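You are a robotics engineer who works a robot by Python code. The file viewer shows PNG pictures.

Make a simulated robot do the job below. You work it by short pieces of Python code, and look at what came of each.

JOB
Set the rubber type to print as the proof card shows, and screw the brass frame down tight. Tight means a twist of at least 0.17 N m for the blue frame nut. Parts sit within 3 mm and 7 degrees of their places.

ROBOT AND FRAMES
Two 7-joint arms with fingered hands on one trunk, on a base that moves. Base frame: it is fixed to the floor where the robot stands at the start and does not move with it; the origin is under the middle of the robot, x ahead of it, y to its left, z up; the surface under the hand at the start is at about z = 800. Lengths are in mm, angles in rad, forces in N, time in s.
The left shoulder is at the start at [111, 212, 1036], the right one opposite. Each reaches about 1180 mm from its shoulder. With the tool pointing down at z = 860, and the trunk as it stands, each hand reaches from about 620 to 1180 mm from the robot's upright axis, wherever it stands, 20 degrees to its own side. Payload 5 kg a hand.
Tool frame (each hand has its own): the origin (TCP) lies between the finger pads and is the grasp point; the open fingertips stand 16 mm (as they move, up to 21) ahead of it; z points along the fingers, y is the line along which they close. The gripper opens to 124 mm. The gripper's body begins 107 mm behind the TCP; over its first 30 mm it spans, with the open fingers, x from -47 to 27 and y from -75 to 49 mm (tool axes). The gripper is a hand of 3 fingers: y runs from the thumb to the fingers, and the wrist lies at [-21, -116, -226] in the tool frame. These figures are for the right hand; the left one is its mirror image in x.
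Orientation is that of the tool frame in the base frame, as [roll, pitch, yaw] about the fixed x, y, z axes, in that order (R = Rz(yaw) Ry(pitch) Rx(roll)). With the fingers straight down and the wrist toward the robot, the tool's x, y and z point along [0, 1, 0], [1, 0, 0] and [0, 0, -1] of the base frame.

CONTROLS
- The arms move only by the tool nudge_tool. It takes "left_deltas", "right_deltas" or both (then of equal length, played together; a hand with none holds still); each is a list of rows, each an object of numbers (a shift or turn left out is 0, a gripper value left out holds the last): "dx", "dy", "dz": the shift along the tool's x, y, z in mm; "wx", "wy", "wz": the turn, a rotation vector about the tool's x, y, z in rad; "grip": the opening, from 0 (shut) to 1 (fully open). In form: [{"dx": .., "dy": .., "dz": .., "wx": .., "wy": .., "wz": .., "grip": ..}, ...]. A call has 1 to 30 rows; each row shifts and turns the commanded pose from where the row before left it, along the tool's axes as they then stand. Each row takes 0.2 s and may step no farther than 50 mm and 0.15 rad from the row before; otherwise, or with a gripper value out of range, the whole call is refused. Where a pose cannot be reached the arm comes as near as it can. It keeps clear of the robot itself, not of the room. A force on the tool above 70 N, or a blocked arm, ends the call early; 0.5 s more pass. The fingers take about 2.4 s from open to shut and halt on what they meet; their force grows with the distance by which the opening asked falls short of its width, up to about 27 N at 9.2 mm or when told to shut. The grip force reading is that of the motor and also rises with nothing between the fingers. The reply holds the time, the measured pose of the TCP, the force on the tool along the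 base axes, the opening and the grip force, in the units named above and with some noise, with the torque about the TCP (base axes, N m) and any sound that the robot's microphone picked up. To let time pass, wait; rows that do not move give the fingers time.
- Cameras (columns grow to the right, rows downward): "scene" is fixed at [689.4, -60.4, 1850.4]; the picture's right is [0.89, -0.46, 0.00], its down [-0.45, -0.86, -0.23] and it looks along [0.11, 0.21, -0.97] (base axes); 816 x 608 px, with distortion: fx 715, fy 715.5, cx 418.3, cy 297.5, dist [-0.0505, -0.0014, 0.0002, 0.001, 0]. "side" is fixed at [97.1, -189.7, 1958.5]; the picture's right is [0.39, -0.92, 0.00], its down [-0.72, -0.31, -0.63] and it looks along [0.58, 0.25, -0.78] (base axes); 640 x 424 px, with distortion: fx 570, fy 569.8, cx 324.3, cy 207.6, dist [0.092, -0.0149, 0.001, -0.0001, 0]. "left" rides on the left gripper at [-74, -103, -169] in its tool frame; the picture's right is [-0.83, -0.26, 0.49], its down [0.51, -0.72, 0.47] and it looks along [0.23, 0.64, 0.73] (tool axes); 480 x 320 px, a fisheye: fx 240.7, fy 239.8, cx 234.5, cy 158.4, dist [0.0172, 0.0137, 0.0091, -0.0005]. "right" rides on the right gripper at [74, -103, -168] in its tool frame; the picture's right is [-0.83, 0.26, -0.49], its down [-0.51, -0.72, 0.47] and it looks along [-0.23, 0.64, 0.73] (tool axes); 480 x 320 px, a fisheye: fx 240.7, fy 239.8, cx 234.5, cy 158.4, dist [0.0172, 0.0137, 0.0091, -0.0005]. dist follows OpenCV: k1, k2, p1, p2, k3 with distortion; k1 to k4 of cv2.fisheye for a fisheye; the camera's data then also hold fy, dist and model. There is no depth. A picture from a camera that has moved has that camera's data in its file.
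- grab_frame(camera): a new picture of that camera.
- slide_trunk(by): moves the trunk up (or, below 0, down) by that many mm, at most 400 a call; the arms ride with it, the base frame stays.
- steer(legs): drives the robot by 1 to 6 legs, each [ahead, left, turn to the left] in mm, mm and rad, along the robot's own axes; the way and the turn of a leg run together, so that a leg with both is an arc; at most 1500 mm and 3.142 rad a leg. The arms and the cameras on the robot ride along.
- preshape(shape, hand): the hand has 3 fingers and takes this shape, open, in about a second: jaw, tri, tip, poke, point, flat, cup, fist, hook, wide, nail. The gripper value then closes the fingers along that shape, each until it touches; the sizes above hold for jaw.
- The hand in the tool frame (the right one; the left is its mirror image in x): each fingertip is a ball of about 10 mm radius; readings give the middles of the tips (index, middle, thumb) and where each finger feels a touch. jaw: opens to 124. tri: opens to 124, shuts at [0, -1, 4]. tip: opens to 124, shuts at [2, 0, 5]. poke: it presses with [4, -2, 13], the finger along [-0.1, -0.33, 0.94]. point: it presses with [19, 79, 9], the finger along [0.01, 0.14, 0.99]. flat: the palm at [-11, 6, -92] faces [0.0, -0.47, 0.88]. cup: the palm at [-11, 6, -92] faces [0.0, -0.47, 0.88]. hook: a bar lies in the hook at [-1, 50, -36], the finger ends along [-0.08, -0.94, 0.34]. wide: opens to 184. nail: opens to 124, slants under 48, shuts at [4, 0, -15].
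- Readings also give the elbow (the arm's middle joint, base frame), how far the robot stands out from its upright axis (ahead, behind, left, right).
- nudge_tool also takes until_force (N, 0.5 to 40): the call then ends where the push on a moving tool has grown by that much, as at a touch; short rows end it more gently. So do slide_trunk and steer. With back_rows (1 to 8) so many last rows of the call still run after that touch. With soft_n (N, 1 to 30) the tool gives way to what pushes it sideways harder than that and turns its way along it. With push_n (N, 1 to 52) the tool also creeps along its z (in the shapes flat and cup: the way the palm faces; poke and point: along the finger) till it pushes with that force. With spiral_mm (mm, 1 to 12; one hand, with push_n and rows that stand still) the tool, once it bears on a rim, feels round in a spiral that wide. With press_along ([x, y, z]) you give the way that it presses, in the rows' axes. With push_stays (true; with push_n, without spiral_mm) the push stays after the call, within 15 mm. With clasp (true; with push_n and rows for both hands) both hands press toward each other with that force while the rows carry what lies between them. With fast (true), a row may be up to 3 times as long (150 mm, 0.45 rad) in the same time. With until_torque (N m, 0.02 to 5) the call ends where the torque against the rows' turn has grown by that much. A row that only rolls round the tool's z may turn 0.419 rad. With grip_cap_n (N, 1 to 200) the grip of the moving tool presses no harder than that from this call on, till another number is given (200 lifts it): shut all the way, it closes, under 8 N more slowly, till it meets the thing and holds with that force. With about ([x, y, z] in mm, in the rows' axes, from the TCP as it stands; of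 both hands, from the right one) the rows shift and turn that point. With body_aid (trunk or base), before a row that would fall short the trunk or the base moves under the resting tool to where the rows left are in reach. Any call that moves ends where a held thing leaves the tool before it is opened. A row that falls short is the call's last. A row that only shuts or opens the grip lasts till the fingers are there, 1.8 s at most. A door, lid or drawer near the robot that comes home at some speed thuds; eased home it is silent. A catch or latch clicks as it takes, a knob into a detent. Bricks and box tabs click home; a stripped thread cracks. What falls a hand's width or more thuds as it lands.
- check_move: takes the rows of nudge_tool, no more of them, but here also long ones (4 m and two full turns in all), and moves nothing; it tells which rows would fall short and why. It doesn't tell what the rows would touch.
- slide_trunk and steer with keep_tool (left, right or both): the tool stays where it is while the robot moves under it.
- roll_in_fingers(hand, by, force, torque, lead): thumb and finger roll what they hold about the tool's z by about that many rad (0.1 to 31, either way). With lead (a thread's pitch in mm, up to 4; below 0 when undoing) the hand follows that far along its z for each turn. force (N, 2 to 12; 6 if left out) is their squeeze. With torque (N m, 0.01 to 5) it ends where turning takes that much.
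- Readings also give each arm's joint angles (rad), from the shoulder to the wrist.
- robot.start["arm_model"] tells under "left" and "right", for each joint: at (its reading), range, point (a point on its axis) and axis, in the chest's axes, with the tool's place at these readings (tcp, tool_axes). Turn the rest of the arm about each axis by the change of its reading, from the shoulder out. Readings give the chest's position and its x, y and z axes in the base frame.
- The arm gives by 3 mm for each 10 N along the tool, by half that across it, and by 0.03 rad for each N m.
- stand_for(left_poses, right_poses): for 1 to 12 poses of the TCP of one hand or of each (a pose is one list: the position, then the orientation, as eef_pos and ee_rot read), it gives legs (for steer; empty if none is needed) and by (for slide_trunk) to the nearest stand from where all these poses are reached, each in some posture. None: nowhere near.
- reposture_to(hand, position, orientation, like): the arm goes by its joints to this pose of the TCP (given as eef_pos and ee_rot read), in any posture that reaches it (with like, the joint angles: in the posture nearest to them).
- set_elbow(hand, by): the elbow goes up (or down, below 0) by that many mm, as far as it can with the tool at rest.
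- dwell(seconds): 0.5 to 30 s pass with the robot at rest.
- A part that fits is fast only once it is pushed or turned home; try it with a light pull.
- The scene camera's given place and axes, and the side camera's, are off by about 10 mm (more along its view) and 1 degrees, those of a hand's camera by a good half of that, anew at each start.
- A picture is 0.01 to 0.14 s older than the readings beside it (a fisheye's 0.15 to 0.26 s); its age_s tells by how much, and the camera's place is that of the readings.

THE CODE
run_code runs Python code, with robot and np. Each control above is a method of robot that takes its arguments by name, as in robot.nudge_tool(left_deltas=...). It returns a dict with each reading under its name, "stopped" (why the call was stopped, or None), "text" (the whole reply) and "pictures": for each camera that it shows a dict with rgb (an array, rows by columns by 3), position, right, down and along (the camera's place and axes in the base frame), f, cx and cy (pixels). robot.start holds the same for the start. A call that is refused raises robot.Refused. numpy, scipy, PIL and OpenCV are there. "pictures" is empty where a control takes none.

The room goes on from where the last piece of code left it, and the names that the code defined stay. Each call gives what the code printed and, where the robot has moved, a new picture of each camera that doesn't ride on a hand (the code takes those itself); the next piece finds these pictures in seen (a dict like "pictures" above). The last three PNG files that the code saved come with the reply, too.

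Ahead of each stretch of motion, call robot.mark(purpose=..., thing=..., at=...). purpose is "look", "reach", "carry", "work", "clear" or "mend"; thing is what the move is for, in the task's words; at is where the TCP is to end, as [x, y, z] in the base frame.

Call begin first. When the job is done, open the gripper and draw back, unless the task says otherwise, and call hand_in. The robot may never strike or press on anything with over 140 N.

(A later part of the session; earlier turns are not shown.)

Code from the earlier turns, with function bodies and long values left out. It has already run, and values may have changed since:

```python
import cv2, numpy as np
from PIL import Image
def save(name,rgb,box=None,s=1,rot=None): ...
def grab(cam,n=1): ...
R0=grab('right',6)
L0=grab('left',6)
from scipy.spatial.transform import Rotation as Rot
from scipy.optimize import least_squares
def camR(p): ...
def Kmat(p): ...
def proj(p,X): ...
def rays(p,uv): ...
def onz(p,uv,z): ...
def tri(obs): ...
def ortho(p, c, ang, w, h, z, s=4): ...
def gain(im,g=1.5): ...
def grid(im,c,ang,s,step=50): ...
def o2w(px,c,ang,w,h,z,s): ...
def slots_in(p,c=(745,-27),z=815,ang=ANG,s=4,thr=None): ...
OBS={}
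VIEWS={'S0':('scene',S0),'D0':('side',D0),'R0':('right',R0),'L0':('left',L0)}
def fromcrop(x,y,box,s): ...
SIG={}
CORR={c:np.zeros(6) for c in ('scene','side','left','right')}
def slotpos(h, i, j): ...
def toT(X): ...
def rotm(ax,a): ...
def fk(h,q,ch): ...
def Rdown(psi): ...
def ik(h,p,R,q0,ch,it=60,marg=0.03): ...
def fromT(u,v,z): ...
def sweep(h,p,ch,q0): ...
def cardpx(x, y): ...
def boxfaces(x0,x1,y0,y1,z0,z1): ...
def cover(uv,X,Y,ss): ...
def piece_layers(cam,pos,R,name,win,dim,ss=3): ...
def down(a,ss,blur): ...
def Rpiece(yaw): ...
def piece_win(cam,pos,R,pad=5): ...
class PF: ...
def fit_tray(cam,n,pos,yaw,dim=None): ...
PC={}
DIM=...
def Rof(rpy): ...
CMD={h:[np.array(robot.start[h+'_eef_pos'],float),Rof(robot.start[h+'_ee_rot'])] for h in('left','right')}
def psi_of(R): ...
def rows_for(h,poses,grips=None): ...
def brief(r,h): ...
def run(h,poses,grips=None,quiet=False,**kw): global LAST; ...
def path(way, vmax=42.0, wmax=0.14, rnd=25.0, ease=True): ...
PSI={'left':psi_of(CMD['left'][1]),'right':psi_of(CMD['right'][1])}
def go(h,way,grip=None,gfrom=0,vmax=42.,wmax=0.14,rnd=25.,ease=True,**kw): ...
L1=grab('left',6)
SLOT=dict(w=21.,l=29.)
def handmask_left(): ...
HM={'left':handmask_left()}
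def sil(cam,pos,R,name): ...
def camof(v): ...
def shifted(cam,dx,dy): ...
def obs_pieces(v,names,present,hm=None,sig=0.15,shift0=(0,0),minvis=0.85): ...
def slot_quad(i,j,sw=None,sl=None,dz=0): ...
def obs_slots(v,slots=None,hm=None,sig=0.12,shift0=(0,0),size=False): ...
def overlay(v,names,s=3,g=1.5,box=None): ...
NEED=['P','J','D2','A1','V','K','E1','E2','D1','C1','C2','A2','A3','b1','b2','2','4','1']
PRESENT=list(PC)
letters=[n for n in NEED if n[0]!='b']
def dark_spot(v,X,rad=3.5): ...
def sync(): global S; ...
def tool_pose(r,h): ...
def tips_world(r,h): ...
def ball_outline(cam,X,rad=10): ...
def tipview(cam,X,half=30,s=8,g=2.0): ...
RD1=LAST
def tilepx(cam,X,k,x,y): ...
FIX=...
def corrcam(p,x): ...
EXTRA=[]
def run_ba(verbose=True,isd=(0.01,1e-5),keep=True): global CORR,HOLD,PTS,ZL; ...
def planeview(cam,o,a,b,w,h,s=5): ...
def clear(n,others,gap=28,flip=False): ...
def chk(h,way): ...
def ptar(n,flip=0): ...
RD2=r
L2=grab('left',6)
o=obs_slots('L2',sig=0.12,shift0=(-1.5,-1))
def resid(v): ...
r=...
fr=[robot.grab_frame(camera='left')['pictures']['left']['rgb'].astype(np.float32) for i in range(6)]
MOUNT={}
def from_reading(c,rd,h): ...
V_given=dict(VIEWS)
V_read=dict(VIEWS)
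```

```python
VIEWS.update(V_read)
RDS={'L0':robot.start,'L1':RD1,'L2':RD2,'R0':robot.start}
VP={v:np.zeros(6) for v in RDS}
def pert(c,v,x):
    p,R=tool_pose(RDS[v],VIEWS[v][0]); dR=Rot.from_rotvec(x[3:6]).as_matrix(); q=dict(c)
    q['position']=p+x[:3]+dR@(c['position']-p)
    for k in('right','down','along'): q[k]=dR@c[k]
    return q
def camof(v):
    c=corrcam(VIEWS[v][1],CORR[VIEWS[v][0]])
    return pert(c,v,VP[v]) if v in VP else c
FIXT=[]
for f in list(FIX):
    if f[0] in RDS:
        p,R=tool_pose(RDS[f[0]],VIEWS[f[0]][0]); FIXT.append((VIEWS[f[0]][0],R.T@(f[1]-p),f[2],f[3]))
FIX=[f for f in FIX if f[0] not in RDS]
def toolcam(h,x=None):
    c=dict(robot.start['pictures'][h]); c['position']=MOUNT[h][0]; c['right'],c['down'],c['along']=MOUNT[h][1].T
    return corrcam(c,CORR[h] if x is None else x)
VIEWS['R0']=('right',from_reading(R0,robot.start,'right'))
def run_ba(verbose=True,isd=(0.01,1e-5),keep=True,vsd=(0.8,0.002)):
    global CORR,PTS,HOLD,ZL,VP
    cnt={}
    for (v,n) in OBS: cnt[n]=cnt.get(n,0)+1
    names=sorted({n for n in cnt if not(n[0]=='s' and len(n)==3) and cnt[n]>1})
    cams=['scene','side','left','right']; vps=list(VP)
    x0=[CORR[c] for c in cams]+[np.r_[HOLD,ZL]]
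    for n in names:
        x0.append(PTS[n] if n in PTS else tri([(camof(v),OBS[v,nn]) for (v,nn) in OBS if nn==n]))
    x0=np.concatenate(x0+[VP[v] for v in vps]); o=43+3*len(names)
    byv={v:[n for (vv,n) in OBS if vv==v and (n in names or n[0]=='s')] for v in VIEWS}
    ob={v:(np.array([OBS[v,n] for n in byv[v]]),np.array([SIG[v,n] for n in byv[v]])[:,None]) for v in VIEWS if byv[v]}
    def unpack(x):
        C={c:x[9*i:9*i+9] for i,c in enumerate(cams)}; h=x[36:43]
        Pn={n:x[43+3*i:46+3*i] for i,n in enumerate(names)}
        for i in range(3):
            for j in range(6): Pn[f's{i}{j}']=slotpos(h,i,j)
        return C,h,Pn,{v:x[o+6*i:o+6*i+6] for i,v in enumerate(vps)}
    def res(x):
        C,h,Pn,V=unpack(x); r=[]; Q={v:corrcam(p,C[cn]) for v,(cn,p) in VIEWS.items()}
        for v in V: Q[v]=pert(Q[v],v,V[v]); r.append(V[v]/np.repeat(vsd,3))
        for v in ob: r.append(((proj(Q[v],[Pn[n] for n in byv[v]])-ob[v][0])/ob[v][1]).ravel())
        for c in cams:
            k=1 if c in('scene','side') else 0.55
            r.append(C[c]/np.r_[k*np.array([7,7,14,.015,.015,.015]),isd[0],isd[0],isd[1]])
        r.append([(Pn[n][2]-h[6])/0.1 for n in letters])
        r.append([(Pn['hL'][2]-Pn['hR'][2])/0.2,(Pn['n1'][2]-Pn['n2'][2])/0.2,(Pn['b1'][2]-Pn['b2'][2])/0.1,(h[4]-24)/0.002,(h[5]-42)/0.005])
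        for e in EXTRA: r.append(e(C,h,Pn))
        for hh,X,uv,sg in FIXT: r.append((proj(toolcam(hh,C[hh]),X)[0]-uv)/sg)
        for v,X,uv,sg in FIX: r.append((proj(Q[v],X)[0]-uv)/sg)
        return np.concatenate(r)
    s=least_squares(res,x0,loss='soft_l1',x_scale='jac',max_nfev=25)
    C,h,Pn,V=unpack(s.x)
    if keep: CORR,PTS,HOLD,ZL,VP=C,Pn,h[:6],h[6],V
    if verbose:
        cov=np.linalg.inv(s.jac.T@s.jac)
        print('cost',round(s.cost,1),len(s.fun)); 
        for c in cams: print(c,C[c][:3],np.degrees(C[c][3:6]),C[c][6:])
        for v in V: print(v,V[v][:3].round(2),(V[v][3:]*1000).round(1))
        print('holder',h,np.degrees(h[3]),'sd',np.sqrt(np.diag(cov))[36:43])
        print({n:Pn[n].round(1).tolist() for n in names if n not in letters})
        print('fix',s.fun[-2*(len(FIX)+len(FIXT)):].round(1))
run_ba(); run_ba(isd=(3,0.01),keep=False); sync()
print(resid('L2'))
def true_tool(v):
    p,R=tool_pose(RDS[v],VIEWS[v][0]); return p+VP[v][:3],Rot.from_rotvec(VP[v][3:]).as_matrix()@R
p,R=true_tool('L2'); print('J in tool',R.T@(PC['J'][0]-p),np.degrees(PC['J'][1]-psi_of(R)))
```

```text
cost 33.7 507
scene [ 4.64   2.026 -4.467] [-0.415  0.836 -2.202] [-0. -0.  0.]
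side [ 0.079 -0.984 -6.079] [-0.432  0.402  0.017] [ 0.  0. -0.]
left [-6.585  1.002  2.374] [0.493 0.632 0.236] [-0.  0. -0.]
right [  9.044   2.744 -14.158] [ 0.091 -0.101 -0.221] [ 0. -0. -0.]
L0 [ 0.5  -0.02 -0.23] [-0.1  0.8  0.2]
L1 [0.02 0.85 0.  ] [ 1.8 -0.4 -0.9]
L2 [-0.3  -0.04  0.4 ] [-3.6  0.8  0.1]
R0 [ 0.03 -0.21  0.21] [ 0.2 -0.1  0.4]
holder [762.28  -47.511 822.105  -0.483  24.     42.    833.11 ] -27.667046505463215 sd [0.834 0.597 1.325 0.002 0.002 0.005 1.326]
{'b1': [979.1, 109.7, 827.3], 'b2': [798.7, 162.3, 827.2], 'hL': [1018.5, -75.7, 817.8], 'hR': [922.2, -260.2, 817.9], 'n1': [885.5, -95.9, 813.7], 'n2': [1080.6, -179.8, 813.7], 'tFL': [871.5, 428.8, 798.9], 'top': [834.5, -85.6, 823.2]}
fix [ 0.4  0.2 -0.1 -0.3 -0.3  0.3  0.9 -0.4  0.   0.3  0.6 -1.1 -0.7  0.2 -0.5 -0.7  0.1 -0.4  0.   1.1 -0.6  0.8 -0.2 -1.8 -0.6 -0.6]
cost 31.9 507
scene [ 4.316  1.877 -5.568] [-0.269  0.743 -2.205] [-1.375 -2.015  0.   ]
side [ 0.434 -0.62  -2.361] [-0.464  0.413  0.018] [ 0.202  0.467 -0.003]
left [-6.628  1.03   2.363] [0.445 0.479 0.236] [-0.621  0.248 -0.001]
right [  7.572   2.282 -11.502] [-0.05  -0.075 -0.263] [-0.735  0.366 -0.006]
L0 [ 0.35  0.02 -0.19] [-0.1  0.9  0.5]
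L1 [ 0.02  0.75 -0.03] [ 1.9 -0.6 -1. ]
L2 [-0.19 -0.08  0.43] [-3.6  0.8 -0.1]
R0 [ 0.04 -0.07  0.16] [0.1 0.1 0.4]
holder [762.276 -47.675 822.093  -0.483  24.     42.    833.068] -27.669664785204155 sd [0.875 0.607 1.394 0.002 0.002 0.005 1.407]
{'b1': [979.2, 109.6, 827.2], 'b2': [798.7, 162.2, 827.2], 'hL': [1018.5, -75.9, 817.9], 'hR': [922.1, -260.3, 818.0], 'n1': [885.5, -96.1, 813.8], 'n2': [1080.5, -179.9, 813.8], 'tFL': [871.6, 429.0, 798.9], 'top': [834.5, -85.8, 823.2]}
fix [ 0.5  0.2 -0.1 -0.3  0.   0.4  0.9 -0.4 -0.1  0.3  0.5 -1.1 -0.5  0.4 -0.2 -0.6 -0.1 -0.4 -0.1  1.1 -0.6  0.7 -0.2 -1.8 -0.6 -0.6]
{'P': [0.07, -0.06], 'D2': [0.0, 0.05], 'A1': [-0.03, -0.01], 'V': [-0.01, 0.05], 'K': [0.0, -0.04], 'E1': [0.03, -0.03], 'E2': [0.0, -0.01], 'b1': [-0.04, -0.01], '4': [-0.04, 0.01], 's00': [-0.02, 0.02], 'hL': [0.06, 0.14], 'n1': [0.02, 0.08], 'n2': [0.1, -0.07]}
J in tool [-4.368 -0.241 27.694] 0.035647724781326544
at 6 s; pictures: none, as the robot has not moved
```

```python
PINCH=np.array([-1.0,-0.3,4.0]); PYAW=np.radians(2.5)
p,R=true_tool('L2')
psi=PC['J'][1]+PYAW
goal=PC['J'][0]+[0,0,-5]-Rdown(psi)@PINCH
tgt=CMD['left'][0]+(goal-p); pc=PSI['left']+(psi-psi_of(R))
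print(goal,tgt)
r=go('left',[(tgt+[0,0,16],pc),(tgt,pc)],vmax=12,rnd=5,until_force=4)
if not r['stopped']:
    r=run('left',[tuple(CMD['left'])],[0.0],grip_cap_n=10); print(r['text'])
    RD3=r; L3=grab('left',6); RDS['L3']=r; VIEWS['L3']=('left',from_reading(L3,r,'left')); VP['L3']=np.zeros(6)
    Image.fromarray(overlay('L3',PRESENT)).save('a.png'); save('b.png',gain(L3['rgb'],1.7),(190,150,310,270),8)
```

```text
[998.683 204.551 832.115] [998.196 203.848 832.957]
left t=7.2 pos [995.7 203.2 831.1] rot [-3.137  0.001  0.857] F [0.1, -0.3, 0.7] T [0.04, 0.01, 0.01] gap 30.4 gf 0.1 stop None err [-2.5 -0.6 -1.9]
left t=8.7 pos [996.6 202.2 832.8] rot [-3.138  0.001  0.857] F [0.1, -0.7, 0.3] T [-0.02, -0.02, -0.01] gap 14.6 gf 10.0 stop None err [-1.6 -1.6 -0.2]
t: 8.7
left_eef_pos: [996.6, 202.2, 832.8]
left_ee_rot: [-3.138, 0.001, 0.857]
left_contact_force: [0.1, -0.7, 0.3]
left_mean force: [0.05, -0.1, 0.09]
left_torque: [-0.02, -0.02, -0.01]
left_finger_gap: 14.6
left_finger_force: 10.0
left_shape: tip
left_fingertips: [[-3.1, 16.5, 5.1], [13.3, -3.2, -62.6], [-0.7, -18.3, 2.6]]
left_touch: [[-2.7, 9.7, 5.1], -, [-1.3, -10.5, 2.8]]
left_joint angles: [1.913, 0.517, -0.813, 1.121, 1.22, -1.323, -0.312]
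left_elbow: [523.2, 425.4, 918.7]
right_eef_pos: [628.7, -190.8, 1093.8]
right_ee_rot: [3.141, 0.0, 1.57]
right_contact_force: [-0.1, -0.4, -0.4]
right_mean force: [-0.14, -0.14, -0.12]
right_torque: [-0.02, -0.03, 0.03]
right_finger_gap: 123.8
right_finger_force: 0.0
right_shape: jaw
right_fingertips: [[8.4, 70.4, 4.1], [-16.4, 72.1, 5.6], [0.4, -71.7, 2.2]]
right_joint angles: [2.197, 0.846, -0.763, 2.176, -1.819, 2.009, -2.053]
right_elbow: [448.8, -553.2, 1043.6]
left joints allow a turn about the tool's z of: [0.873, -2.618]
trunk travel left (down, up): [-225.0, 338.0]
robot x, y, heading: [-0.4, 0.5, 0.002]
stands out: [1055.0, 303.0, 519.0, 646.0]
chest position: [94.6, -0.4, 1048.3]
chest axes: [[0.7806, 0.0, -0.625], [0.0, 1.0, 0.0], [0.625, 0.0, 0.7806]]
at 9 s; pictures: scene, side, a.png, b.png
```

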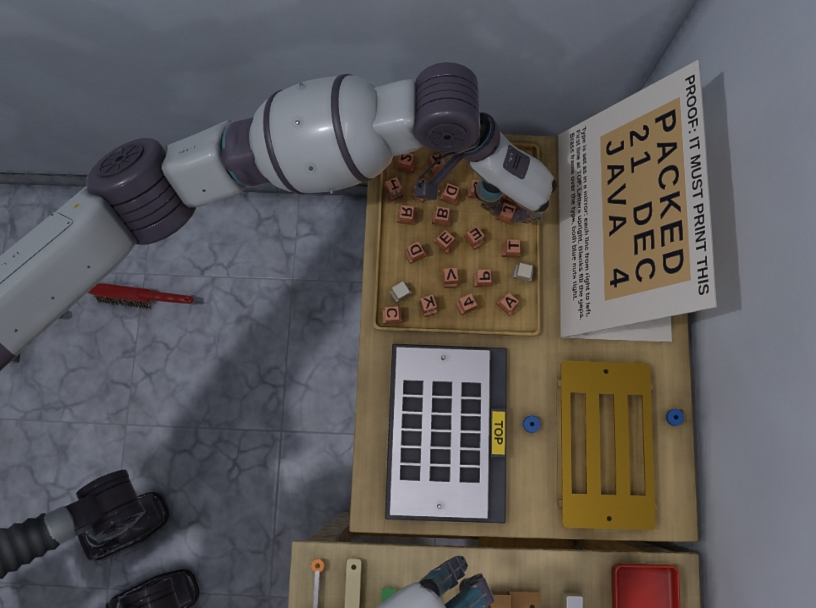

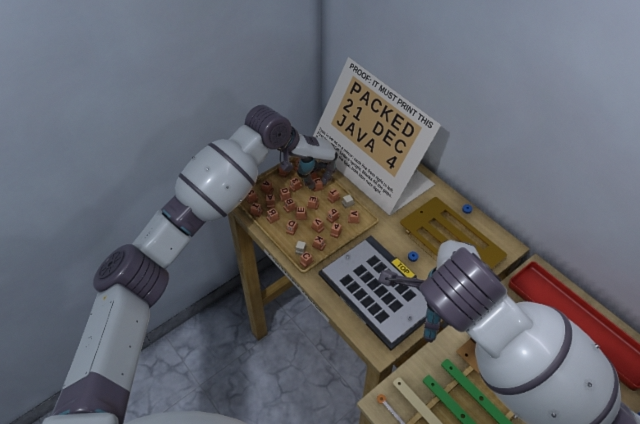

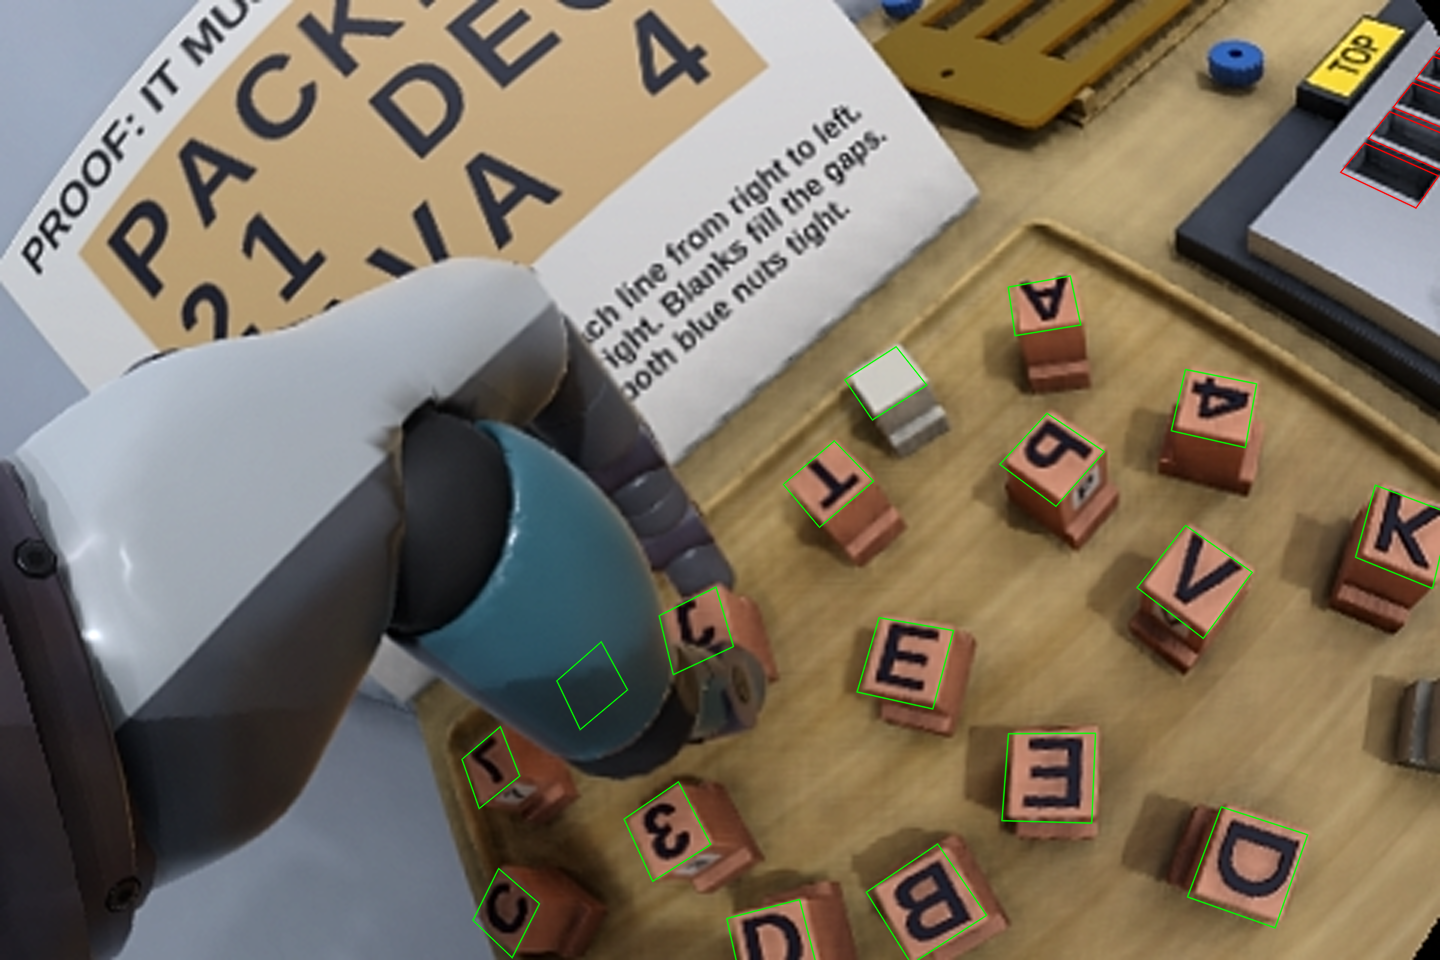

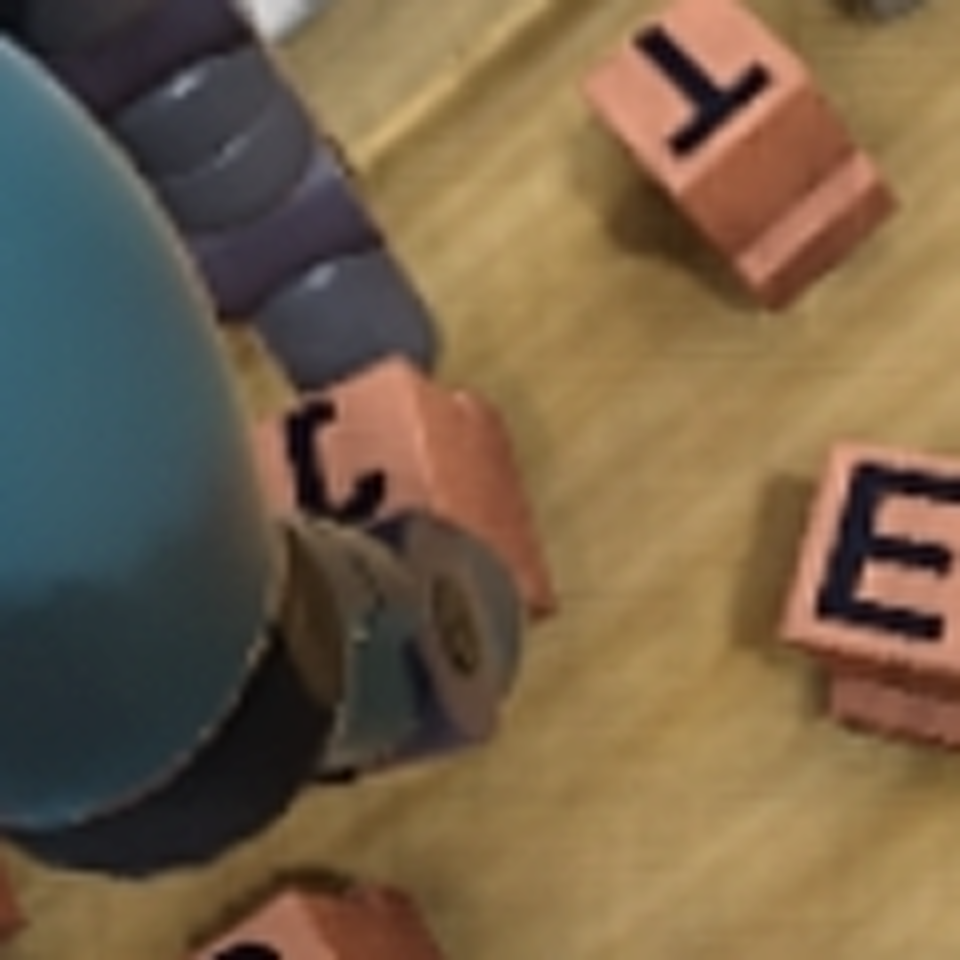

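```python
def addview(name,h,rd,n=4):
    c=grab(h,n); RDS[name]=rd; VIEWS[name]=(h,from_reading(c,rd,h)); VP[name]=np.zeros(6); return c
def pnp(v,vsd=(1.2,0.003)):
    ns=[n for (vv,n) in OBS if vv==v and n in PTS]
    if not ns: return 0,0
    X=np.array([PTS[n] for n in ns]); U=np.array([OBS[v,n] for n in ns]); sg=np.array([SIG[v,n] for n in ns])[:,None]
    c0=corrcam(VIEWS[v][1],CORR[VIEWS[v][0]])
    f=lambda x:np.r_[((proj(pert(c0,v,x),X)-U)/sg).ravel(),x/np.repeat(vsd,3)]
    r=least_squares(f,VP[v],loss='soft_l1',x_scale=np.repeat(vsd,3)); VP[v]=r.x
    return len(ns),np.sqrt(np.mean((proj(camof(v),X)-U)**2))
def zoompoly(pts,box=(190,150),s=8): return (np.array(pts,float)+.5)/s-.5+box
def polymask(polys,ss=1):
    m=np.zeros((320*ss,480*ss),np.uint8)
    for p in polys: cv2.fillPoly(m,[(((np.array(p)+.5)*ss-.5)*16).round().astype(np.int32)],1,shift=4)
    return m
THUMB=polymask([zoompoly([(-200,-100),(0,20),(140,165),(222,295),(268,430),(298,508),(380,508),(420,492),(478,518),(526,572),(538,650),(510,740),(350,800),(200,890),(-200,890)])])>0
INDEX=polymask([zoompoly([(0,0),(238,0),(310,125),(385,245),(425,295),(440,335),(432,375),(400,420),(330,430),(290,378),(250,322),(220,325),(100,200)])],3).astype(np.float32)
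class HF(PF):
    def __init__(s,cam,name,pos,R,bgs=()):
        PF.__init__(s,cam,name,pos,R,occ=THUMB,nsec=6); x0,y0,x1,y1=s.win
        idx=INDEX[y0*3:y1*3,x0*3:x1*3]
        X,Y=np.meshgrid(x0+(np.arange((x1-x0)*3)+.5)/3-.5,y0+(np.arange((y1-y0)*3)+.5)/3-.5)
        s.bgl=[idx]; rest=1-idx
        for polys in bgs:
            c=np.clip(sum(cover(proj(cam,q),X,Y,3) for q in polys),0,1)*rest; s.bgl.append(c); rest=rest-c
        s.rest=rest
    def res(s,pos,R,dim=None,show=False):
        dim=dim or DIM
        lay,tot,X,Y=piece_layers(s.cam,pos,R,s.name,s.win,dim)
        A=[down(v,3,dim['blur'])[s.mask] for v in list(lay.values())+[b*(1-tot) for b in s.bgl]]; bg=down((1-tot)*s.rest,3,dim['blur'])[s.mask]
        A=np.array(A+[bg*k for k in s.sec]).T.astype(float)
        ym=s.y.mean(0); c=np.linalg.solve(A.T@A+0.02*np.eye(A.shape[1]),A.T@(s.y-ym)); f=A@c+ym
        if show:
            o=np.zeros_like(s.img); o[s.mask]=f; return o
        return (f-s.y).ravel()
def fit_held(v,n,pt,Rt,sd=(2,1,0.3,2,2,3),bgs=(),prior=None):
    # pose of the piece in the tool frame: pt, Rt
    cam=camof(v); p,R=true_tool(v); sd=np.array(sd,float); x=np.zeros(6)
    def pose(x): return pt+x[:3],Rot.from_rotvec(np.radians(x[3:])).as_matrix()@Rt
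    for it in range(2):
        a,B=pose(x); hf=HF(cam,n,p+R@a,R@B,bgs)
        def f(y):
            a,B=pose(y-100); return np.r_[hf.res(p+R@a,R@B),(y-100)/sd*14]
        def loss(z):
            o=np.array([2*(np.sqrt(1+z)-1),1/np.sqrt(1+z),-0.5*(1+z)**-1.5]); o[0,-6:]=z[-6:]; o[1,-6:]=1; o[2,-6:]=0; return o
        r=least_squares(f,x+100,diff_step=np.array([.0015]*3+[.006]*3),loss=loss,f_scale=8,max_nfev=14); x=r.x-100
    a,B=pose(x); cov=np.linalg.inv(r.jac.T@r.jac)*14**2
    im=np.hstack([cv2.resize(np.clip(k*1.6,0,255).astype(np.uint8),None,fx=7,fy=7,interpolation=cv2.INTER_CUBIC) for k in(hf.img,hf.res(p+R@a,R@B,show=True))])
    return a,B,x,np.sqrt(np.diag(cov)),np.sqrt(np.mean(r.fun[:-6]**2)),im
RT0=np.array([[-1.,0,0],[0,1,0],[0,0,-1]])
def desc(a,B): return 'top %s foot %s rot %s'%(a.round(2),(a+B@[0,0,-30]).round(2),np.degrees(Rot.from_matrix(B@(RT0 if B[1,1]>0 else RT0@np.diag([-1,-1,1.])).T).as_rotvec()).round(1))
PRESENT.remove('J')
o=obs_pieces('L3',[n for n in NEED if n in PRESENT],PRESENT,hm=HM['left'],minvis=0.75,sig=0.1); obs_slots('L3'); print(pnp('L3'),VP['L3'])
p,R=true_tool('L3'); print('true-cmd',p-CMD['left'][0],Rot.from_matrix(R@CMD['left'][1].T).as_rotvec())
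a0=R.T@(PC['J'][0]-p); B0=R.T@Rpiece(PC['J'][1]); print('before',desc(a0,B0))
a,B,x,sd,e,im=fit_held('L3','J',a0,B0); print('now',desc(a,B),x,sd,e); HELD=(a,B)
Image.fromarray(im).save('a.png')
```

```text
(8, np.float64(0.07595288666530468)) [ 0.65   1.27  -1.062 -0.    -0.001  0.002]
true-cmd [-0.947 -0.378 -1.219] [0.001 0.002 0.003]
before top [ 0.76  0.07 -1.38] foot [ 0.77  0.14 28.62] rot [-0.1  0.   2.8]
now top [ 0.9   1.56 -0.58] foot [ 1.37  0.79 29.4 ] rot [1.5 0.8 4.3] [0.143 1.494 0.794 1.627 0.852 1.489] [0.085 0.123 0.182 0.525 0.414 0.508] 8.357263628885098
at 9 s; pictures: a.png
```

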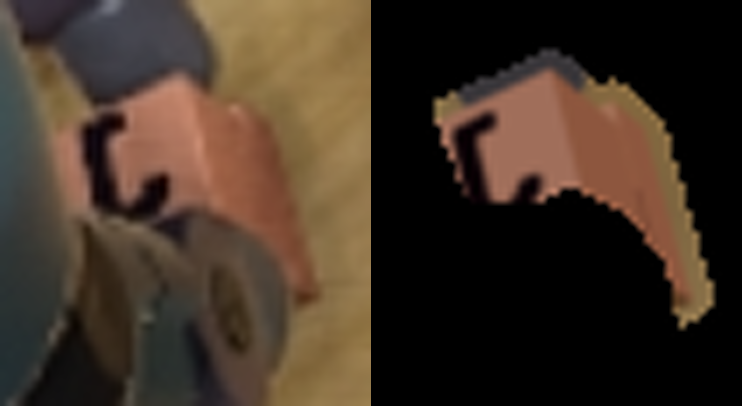

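```python
def split(R,near):
    # R = Rdown(psi) @ exp(tilt), tilt about tool x,y only
    z=R[:,2]; ax=np.cross([0,0,-1.],z); s=np.linalg.norm(ax)
    T=Rot.from_rotvec(ax/s*np.arcsin(s)).as_matrix() if s>1e-9 else np.eye(3)
    a=psi_of(T.T@R); a+=2*np.pi*round((near-a)/(2*np.pi))
    return a,Rot.from_matrix(Rdown(a).T@R).as_rotvec()
def go(h,way,grip=None,gfrom=0,vmax=42.,wmax=0.14,rnd=25.,ease=True,tilt=None,tdone=None,**kw):
    a0,t0=split(CMD[h][1],PSI[h]); t1=np.zeros(3) if tilt is None else np.array(tilt,float)
    ps=path([(CMD[h][0],a0)]+[(np.array(p,float),a) for p,a in way],vmax,wmax,rnd,ease); n=len(ps)
    k0,k1=(0,n) if tdone is None else (int(tdone[0]*n),max(int(tdone[0]*n)+1,int(np.ceil(tdone[1]*n))))
    ps=[(p,R@Rot.from_rotvec(t0+(t1-t0)*np.clip((k+1-k0)/(k1-k0),0,1)).as_matrix()) for k,(p,R) in enumerate(ps)]
    g=None if grip is None else [grip if k>=gfrom else None for k in range(n)]
    r=run(h,ps,g,**kw)
    PSI[h]=split(CMD[h][1],way[-1][1])[0]
    return r
a,B,x,sd,e,im=fit_held('L3','J',a0,B0,sd=(2,1,0.05,1,1,3)); print('now',desc(a,B),x,sd,e); HELD=(a,B)
ZC=890.
def place_pose(i,j,a,B,name,gap,near):
    H=24.3 if name[0]=='b' else 30.
    Rp=Rpiece(HOLD[3]); R=Rp@B.T
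    psi,tilt=split(R,near)
    if abs(psi-near)>1: Rp=Rpiece(HOLD[3]+np.pi); R=Rp@B.T; psi,tilt=split(R,near)
    return slotpos(HOLD,i,j)+[0,0,gap+H]-R@a,psi,tilt,R
pp,psi,tilt,_=place_pose(2,5,a,B,'J',5,HOLD[3]); print(pp,psi,tilt)
c=CMD['left'][0]
way=[(np.r_[c[:2],ZC+8],PSI['left']),(np.r_[pp[:2],ZC+8],psi),(pp,psi)]
print(chk('left',way))
robot.mark(purpose='carry',thing='rubber type J',at=[float(v) for v in pp])
r=go('left',way,tilt=tilt,tdone=(0.3,0.7),rnd=22); print(r['left_fingertips'],r['left_touch'])
L4=addview('L4','left',r,6)
Image.fromarray(overlay('L4',PRESENT)).save('a.png'); save('b.png',gain(L4['rgb'],1.3),(190,150,310,270),8)
```

```text
now top [ 0.57  1.12 -1.35] foot [ 1.28  0.32 28.63] rot [1.6 1.3 3.9] [-0.184  1.051  0.031  1.676  1.305  1.129] [0.047 0.068 0.049 0.483 0.396 0.494] 8.342667764875497
[695.986 -81.265 855.744] -0.41427262987194113 [-0.027 -0.024  0.   ]
every row is in reach
left fingertips at the last pose, as now bent (base frame): [[710.0, -91.0, 851.0], [698.0, -68.0, 919.0], [680.0, -75.0, 853.0]]
left t=12.2 pos [694.4 -80.8 853.8] rot [3.121 0.023 1.153] F [-0.7, 0.5, -0.9] T [0.01, 0.02, -0.05] gap 14.1 gf 9.8 stop None err [-1.6  0.5 -1.9]
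[[-3.1, 16.5, 5.1], [12.3, -2.2, -70.5], [-0.7, -18.3, 2.6]] [[-1.9, 10.7, 5.0], None, [-0.9, -9.9, 3.3]]
at 12 s; pictures: scene, side, a.png, b.png
```

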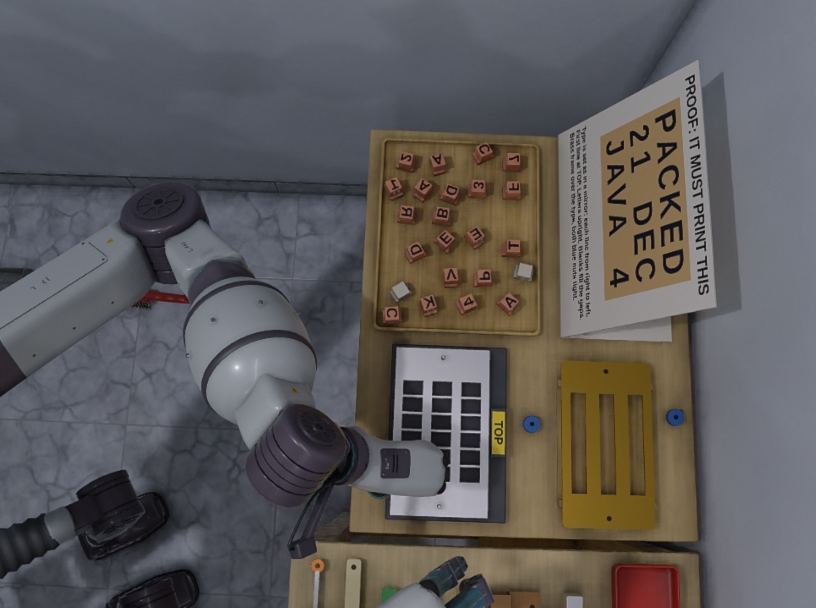

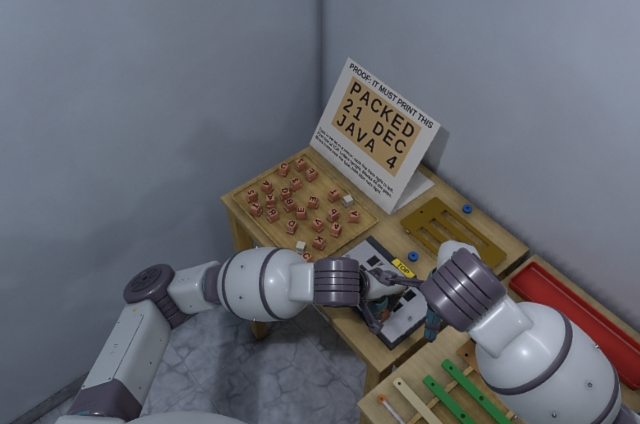

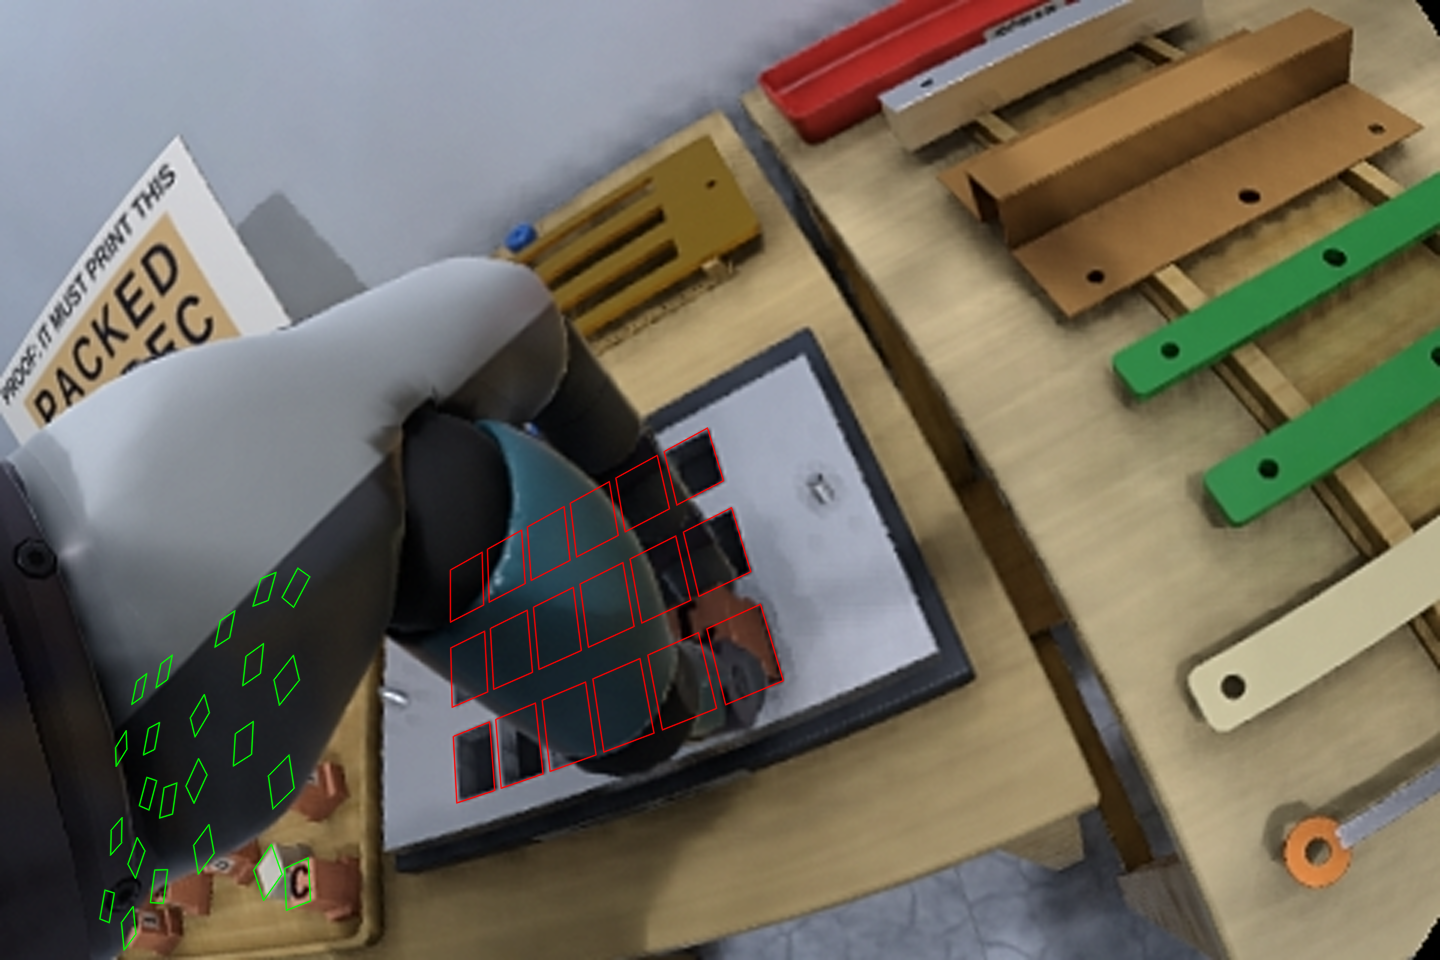

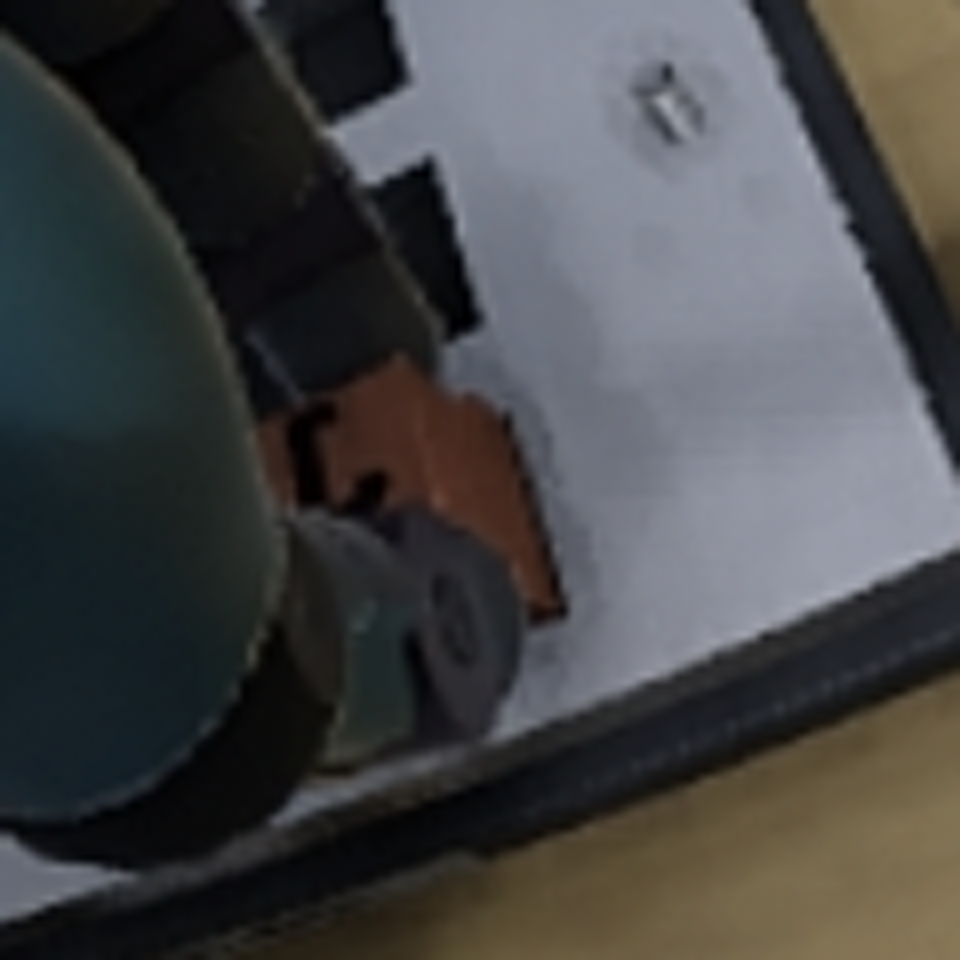

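```python
from scipy.ndimage import map_coordinates
PLATE=dict(u0=-118.,u1=118.,v0=-68.,v1=68.)
PLACED={}
def holder_samples(plate=True):
    X=[];N=[];K=[]; Rp=Rpiece(HOLD[3]); o=HOLD[:3]
    for i in range(3):
        for j in range(6):
            if (i,j) in PLACED: continue
            c=slotpos(HOLD,i,j); w,l=SLOT['w']/2,SLOT['l']/2
            for sg in(-1,1):
                for t in np.arange(-12,12.1,2): X.append(c+Rp@[sg*w,t,0]); N.append(Rp@[sg,0,0]); K.append('s')
                for t in np.arange(-8,8.1,2): X.append(c+Rp@[t,sg*l,0]); N.append(Rp@[0,sg,0]); K.append('s')
    if plate:
        for t in np.arange(-62,62.1,3):
            X+= [o+Rp@[PLATE['u0'],t,0],o+Rp@[PLATE['u1'],t,0]]; N+=[Rp@[1,0,0],Rp@[-1,0,0]]; K+=['u0','u1']
        for t in np.arange(-112,112.1,3):
            X.append(o+Rp@[t,PLATE['v0'],0]); N.append(Rp@[0,1,0]); K.append('v0')
            if abs(t)>42: X.append(o+Rp@[t,PLATE['v1'],0]); N.append(Rp@[0,-1,0]); K.append('v1')
    return np.array(X),np.array(N),np.array(K)   # N points to the bright side
def edge_meas(cam,X,N,occ,rng=2.0,g=None,mincon=12,up=np.array([0,0,1.])):
    if g is None: g=cam['rgbf'][...,2]
    h,w=g.shape; uv=proj(cam,X); T=np.cross(N,up); t=proj(cam,X+0.5*T)-uv; t/=np.linalg.norm(t,axis=1)[:,None]
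    n=np.c_[-t[:,1],t[:,0]]; dn=((proj(cam,X+0.5*N)-uv)*n).sum(1); n*=np.sign(dn)[:,None]
    s=np.arange(-rng-1,rng+1.01,0.125); ok=(uv[:,0]>5)&(uv[:,0]<w-6)&(uv[:,1]>5)&(uv[:,1]<h-6)
    pr=0
    for k in(-.7,0,.7):
        P_=uv[:,None]+s[None,:,None]*n[:,None]+k*t[:,None]
        pr=pr+map_coordinates(g,[P_[...,1],P_[...,0]],order=3,mode='nearest')/3
    if occ is not None: ok&=map_coordinates(occ.astype(np.float32),[P_[...,1],P_[...,0]],order=1,mode='nearest').max(1)<0.1
    gr=pr[:,8:]-pr[:,:-8]; sg=s[4:-4]; k=np.argmax(gr[:,4:-4],1)+4
    ok&=(k>4)&(k<len(sg)-5); mx=gr[np.arange(len(k)),k]; ok&=mx>mincon
    W=np.clip(gr-0.5*mx[:,None],0,None)*(np.abs(sg[None]-sg[k][:,None])<1.3); d=(W*sg).sum(1)/(W.sum(1)+1e-9)
    return ok,uv+d[:,None]*n,n,d,np.abs(dn)*2
def placed_occ(cam):
    m=np.zeros(cam['rgb'].shape[:2],bool)
    for (i,j),n in PLACED.items(): m|=sil(cam,slotpos(HOLD,i,j)+[0,0,(24.3 if n[0]=='b' else 30)-10],Rpiece(HOLD[3]),n)
    return cv2.dilate(m.astype(np.uint8),np.ones((3,3),np.uint8))>0
cam=camof('S0'); X,N,K=holder_samples(); ok,U,n_,d,sc_=edge_meas(cam,X,N,None)
for k in('s','u0','u1','v0','v1'):
    m=ok&(K==k); dm=np.median(d[m]/sc_[m]); print(k,m.sum(),round(dm,2),np.std(d[m]/sc_[m]).round(2))
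    if k!='s': PLATE[k]+=dm*(1 if k[1]=='0' else -1)
print(PLATE)
HMG=HM['left']|THUMB|(polymask([zoompoly([(240,300),(440,300),(520,400),(600,630),(520,680),(240,600)])])>0)
def holder_pnp(v,occ,vsd=(1.5,0.004),show=False,rngs=(3,1.5,1.2)):
    c0=corrcam(VIEWS[v][1],CORR[VIEWS[v][0]]); X,N,K=holder_samples()
    for rng in rngs:
        cam=camof(v); ok,U,n,d,_=edge_meas(cam,X,N,occ|placed_occ(cam),rng)
        f=lambda x:np.r_[((proj(pert(c0,v,x),X[ok])-U[ok])*n[ok]).sum(1)/0.25,x/np.repeat(vsd,3)]
        r=least_squares(f,VP[v],loss='soft_l1',x_scale=np.repeat(vsd,3)); VP[v]=r.x
    e=r.fun[:-6]*0.25; info={k:(int((K[ok]==k).sum()),round(float(np.median(e[K[ok]==k])),2)) for k in set(K[ok])}
    return info,round(float(np.sqrt(np.mean(e**2))),2),np.sqrt(np.diag(np.linalg.inv(r.jac.T@r.jac)))[:3].round(2)
print(holder_pnp('L4',HMG),VP['L4'])
p,R=true_tool('L4'); print('true-cmd',p-CMD['left'][0],Rot.from_matrix(R@CMD['left'][1].T).as_rotvec())
def bg_slots(): return [[slot_quad(i,j) for i in range(3) for j in range(6) if (i,j) not in PLACED]]
a2,B2,x,sd,e,im=fit_held('L4','J',*HELD,sd=(.5,.3,0.05,1,1,1),bgs=bg_slots()); print('now',desc(a2,B2),x,sd,e)
def rel(v,a,B,name,i,j):
    p,R=true_tool(v); H=24.3 if name[0]=='b' else 30.; Rp=Rpiece(HOLD[3])
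    foot=Rp.T@(p+R@(a+B@[0,0,-H])-slotpos(HOLD,i,j)); Q=Rp.T@R@B
    if Q[1,1]<0: Q=Q@np.diag([-1,-1,1.])
    return foot,np.degrees(Rot.from_matrix(Q).as_rotvec())
print(rel('L4',*HELD,'J',2,5),rel('L4',a2,B2,'J',2,5))
Image.fromarray(im).save('a.png')
R4=grab('right',8); Image.fromarray(overlay(pert(corrcam(from_reading(R4,robot.start,'right'),CORR['right']),'R0',VP['R0']),[],s=9,box=(60,100,200,235))).save('b.png')
```

```text
s 792 -0.01 0.18
u0 42 -0.21 0.18
u1 42 -0.19 0.2
v0 75 -0.18 0.16
v1 47 -0.29 0.11
{'u0': np.float64(-118.21392203139735), 'u1': np.float64(118.18657563947424), 'v0': np.float64(-68.17906331245413), 'v1': np.float64(68.29147556884541)}
({np.str_('v0'): (43, -0.03), np.str_('u0'): (22, -0.08), np.str_('v1'): (19, -0.0), np.str_('u1'): (42, 0.05), np.str_('s'): (63, 0.08)}, 0.13, array([0.08, 0.09, 0.27])) [-0.896 -0.04   1.362  0.002 -0.003  0.003]
true-cmd [-2.482  0.426 -0.582] [ 0.005  0.002 -0.   ]
now top [ 0.58  1.05 -1.32] foot [ 1.31  0.09 28.65] rot [1.9 1.3 4.4] [ 0.003 -0.072  0.025  0.317  0.049  0.443] [0.073 0.093 0.049 0.383 0.268 0.452] 5.4874054431069705
(array([ 0.671, -2.522,  4.416]), array([-0.253,  0.21 , -0.02 ])) (array([ 0.651, -2.755,  4.391]), array([-0.563,  0.249, -0.469]))
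at 12 s; pictures: a.png, b.png
```

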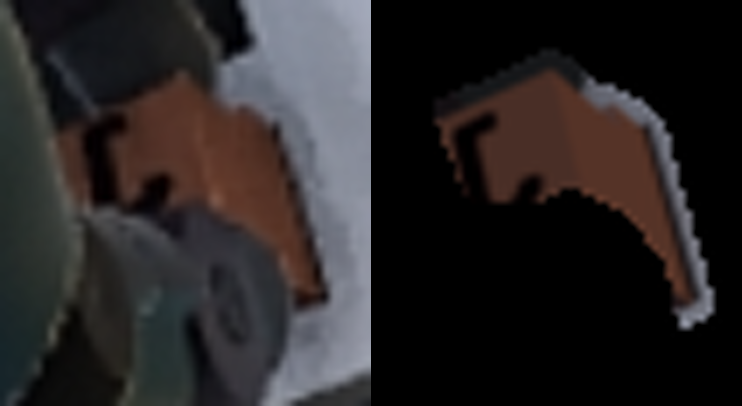

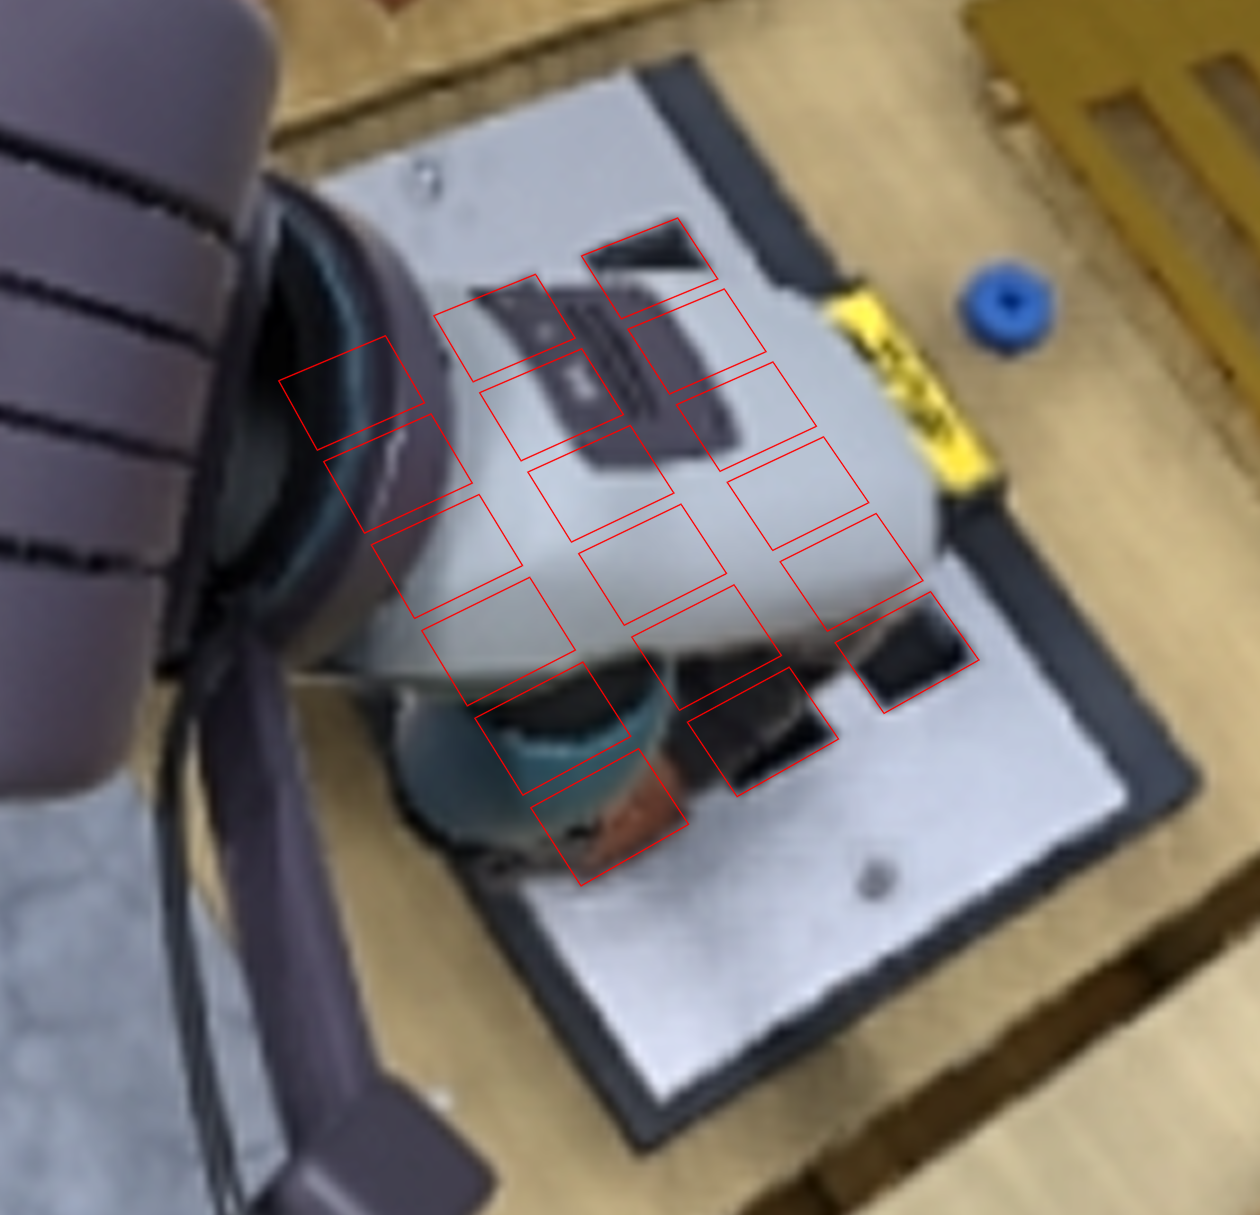

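```python
HELD=((HELD[0]+a2)/2,Rot.from_matrix([HELD[1],B2]).mean().as_matrix())
def correct(foot,rot,gap,H=30.,a=None,B=None):
    # command that brings the foot over the slot centre, gap above the plate
    Rp=Rpiece(HOLD[3]); p,R=CMD['left']; a,B=HELD
    dR=Rp@Rot.from_rotvec(-np.radians(rot)).as_matrix()@Rp.T; ft=a+B@[0,0,-H]
    R2=dR@R; return p+R@ft-R2@ft+Rp@(np.array([0,0,gap])-foot),R2
foot,rot=rel('L4',*HELD,'J',2,5)
q,Q=correct(foot,rot,1.5)
r=run('left',[(q,Q),(q,Q)])
L5=addview('L5','left',r,6); print(holder_pnp('L5',HMG),VP['L5'])
p,R=true_tool('L5'); print('true-cmd',p-CMD['left'][0],Rot.from_matrix(R@CMD['left'][1].T).as_rotvec())
print(rel('L5',*HELD,'J',2,5))
save('b.png',gain(L5['rgb'],1.6),(190,150,310,270),8)
```

```text
left t=12.7 pos [699.2 -82.1 852.8] rot [3.115 0.03  1.164] F [0.3, 0.0, -0.1] T [0.01, -0.01, -0.03] gap 14.1 gf 10.7 stop None err [ 0.7 -0.4 -0. ]
({np.str_('v0'): (44, -0.03), np.str_('u0'): (23, -0.01), np.str_('v1'): (19, -0.03), np.str_('u1'): (42, 0.04), np.str_('s'): (64, 0.05)}, 0.15, array([0.08, 0.09, 0.29])) [-4.227  1.456  1.336  0.007 -0.006 -0.008]
true-cmd [-3.53   1.069  1.301] [ 0.008  0.002 -0.004]
(array([-0.146, -1.238,  3.383]), array([-0.026,  0.134, -0.228]))
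at 13 s; pictures: scene, side, b.png
```

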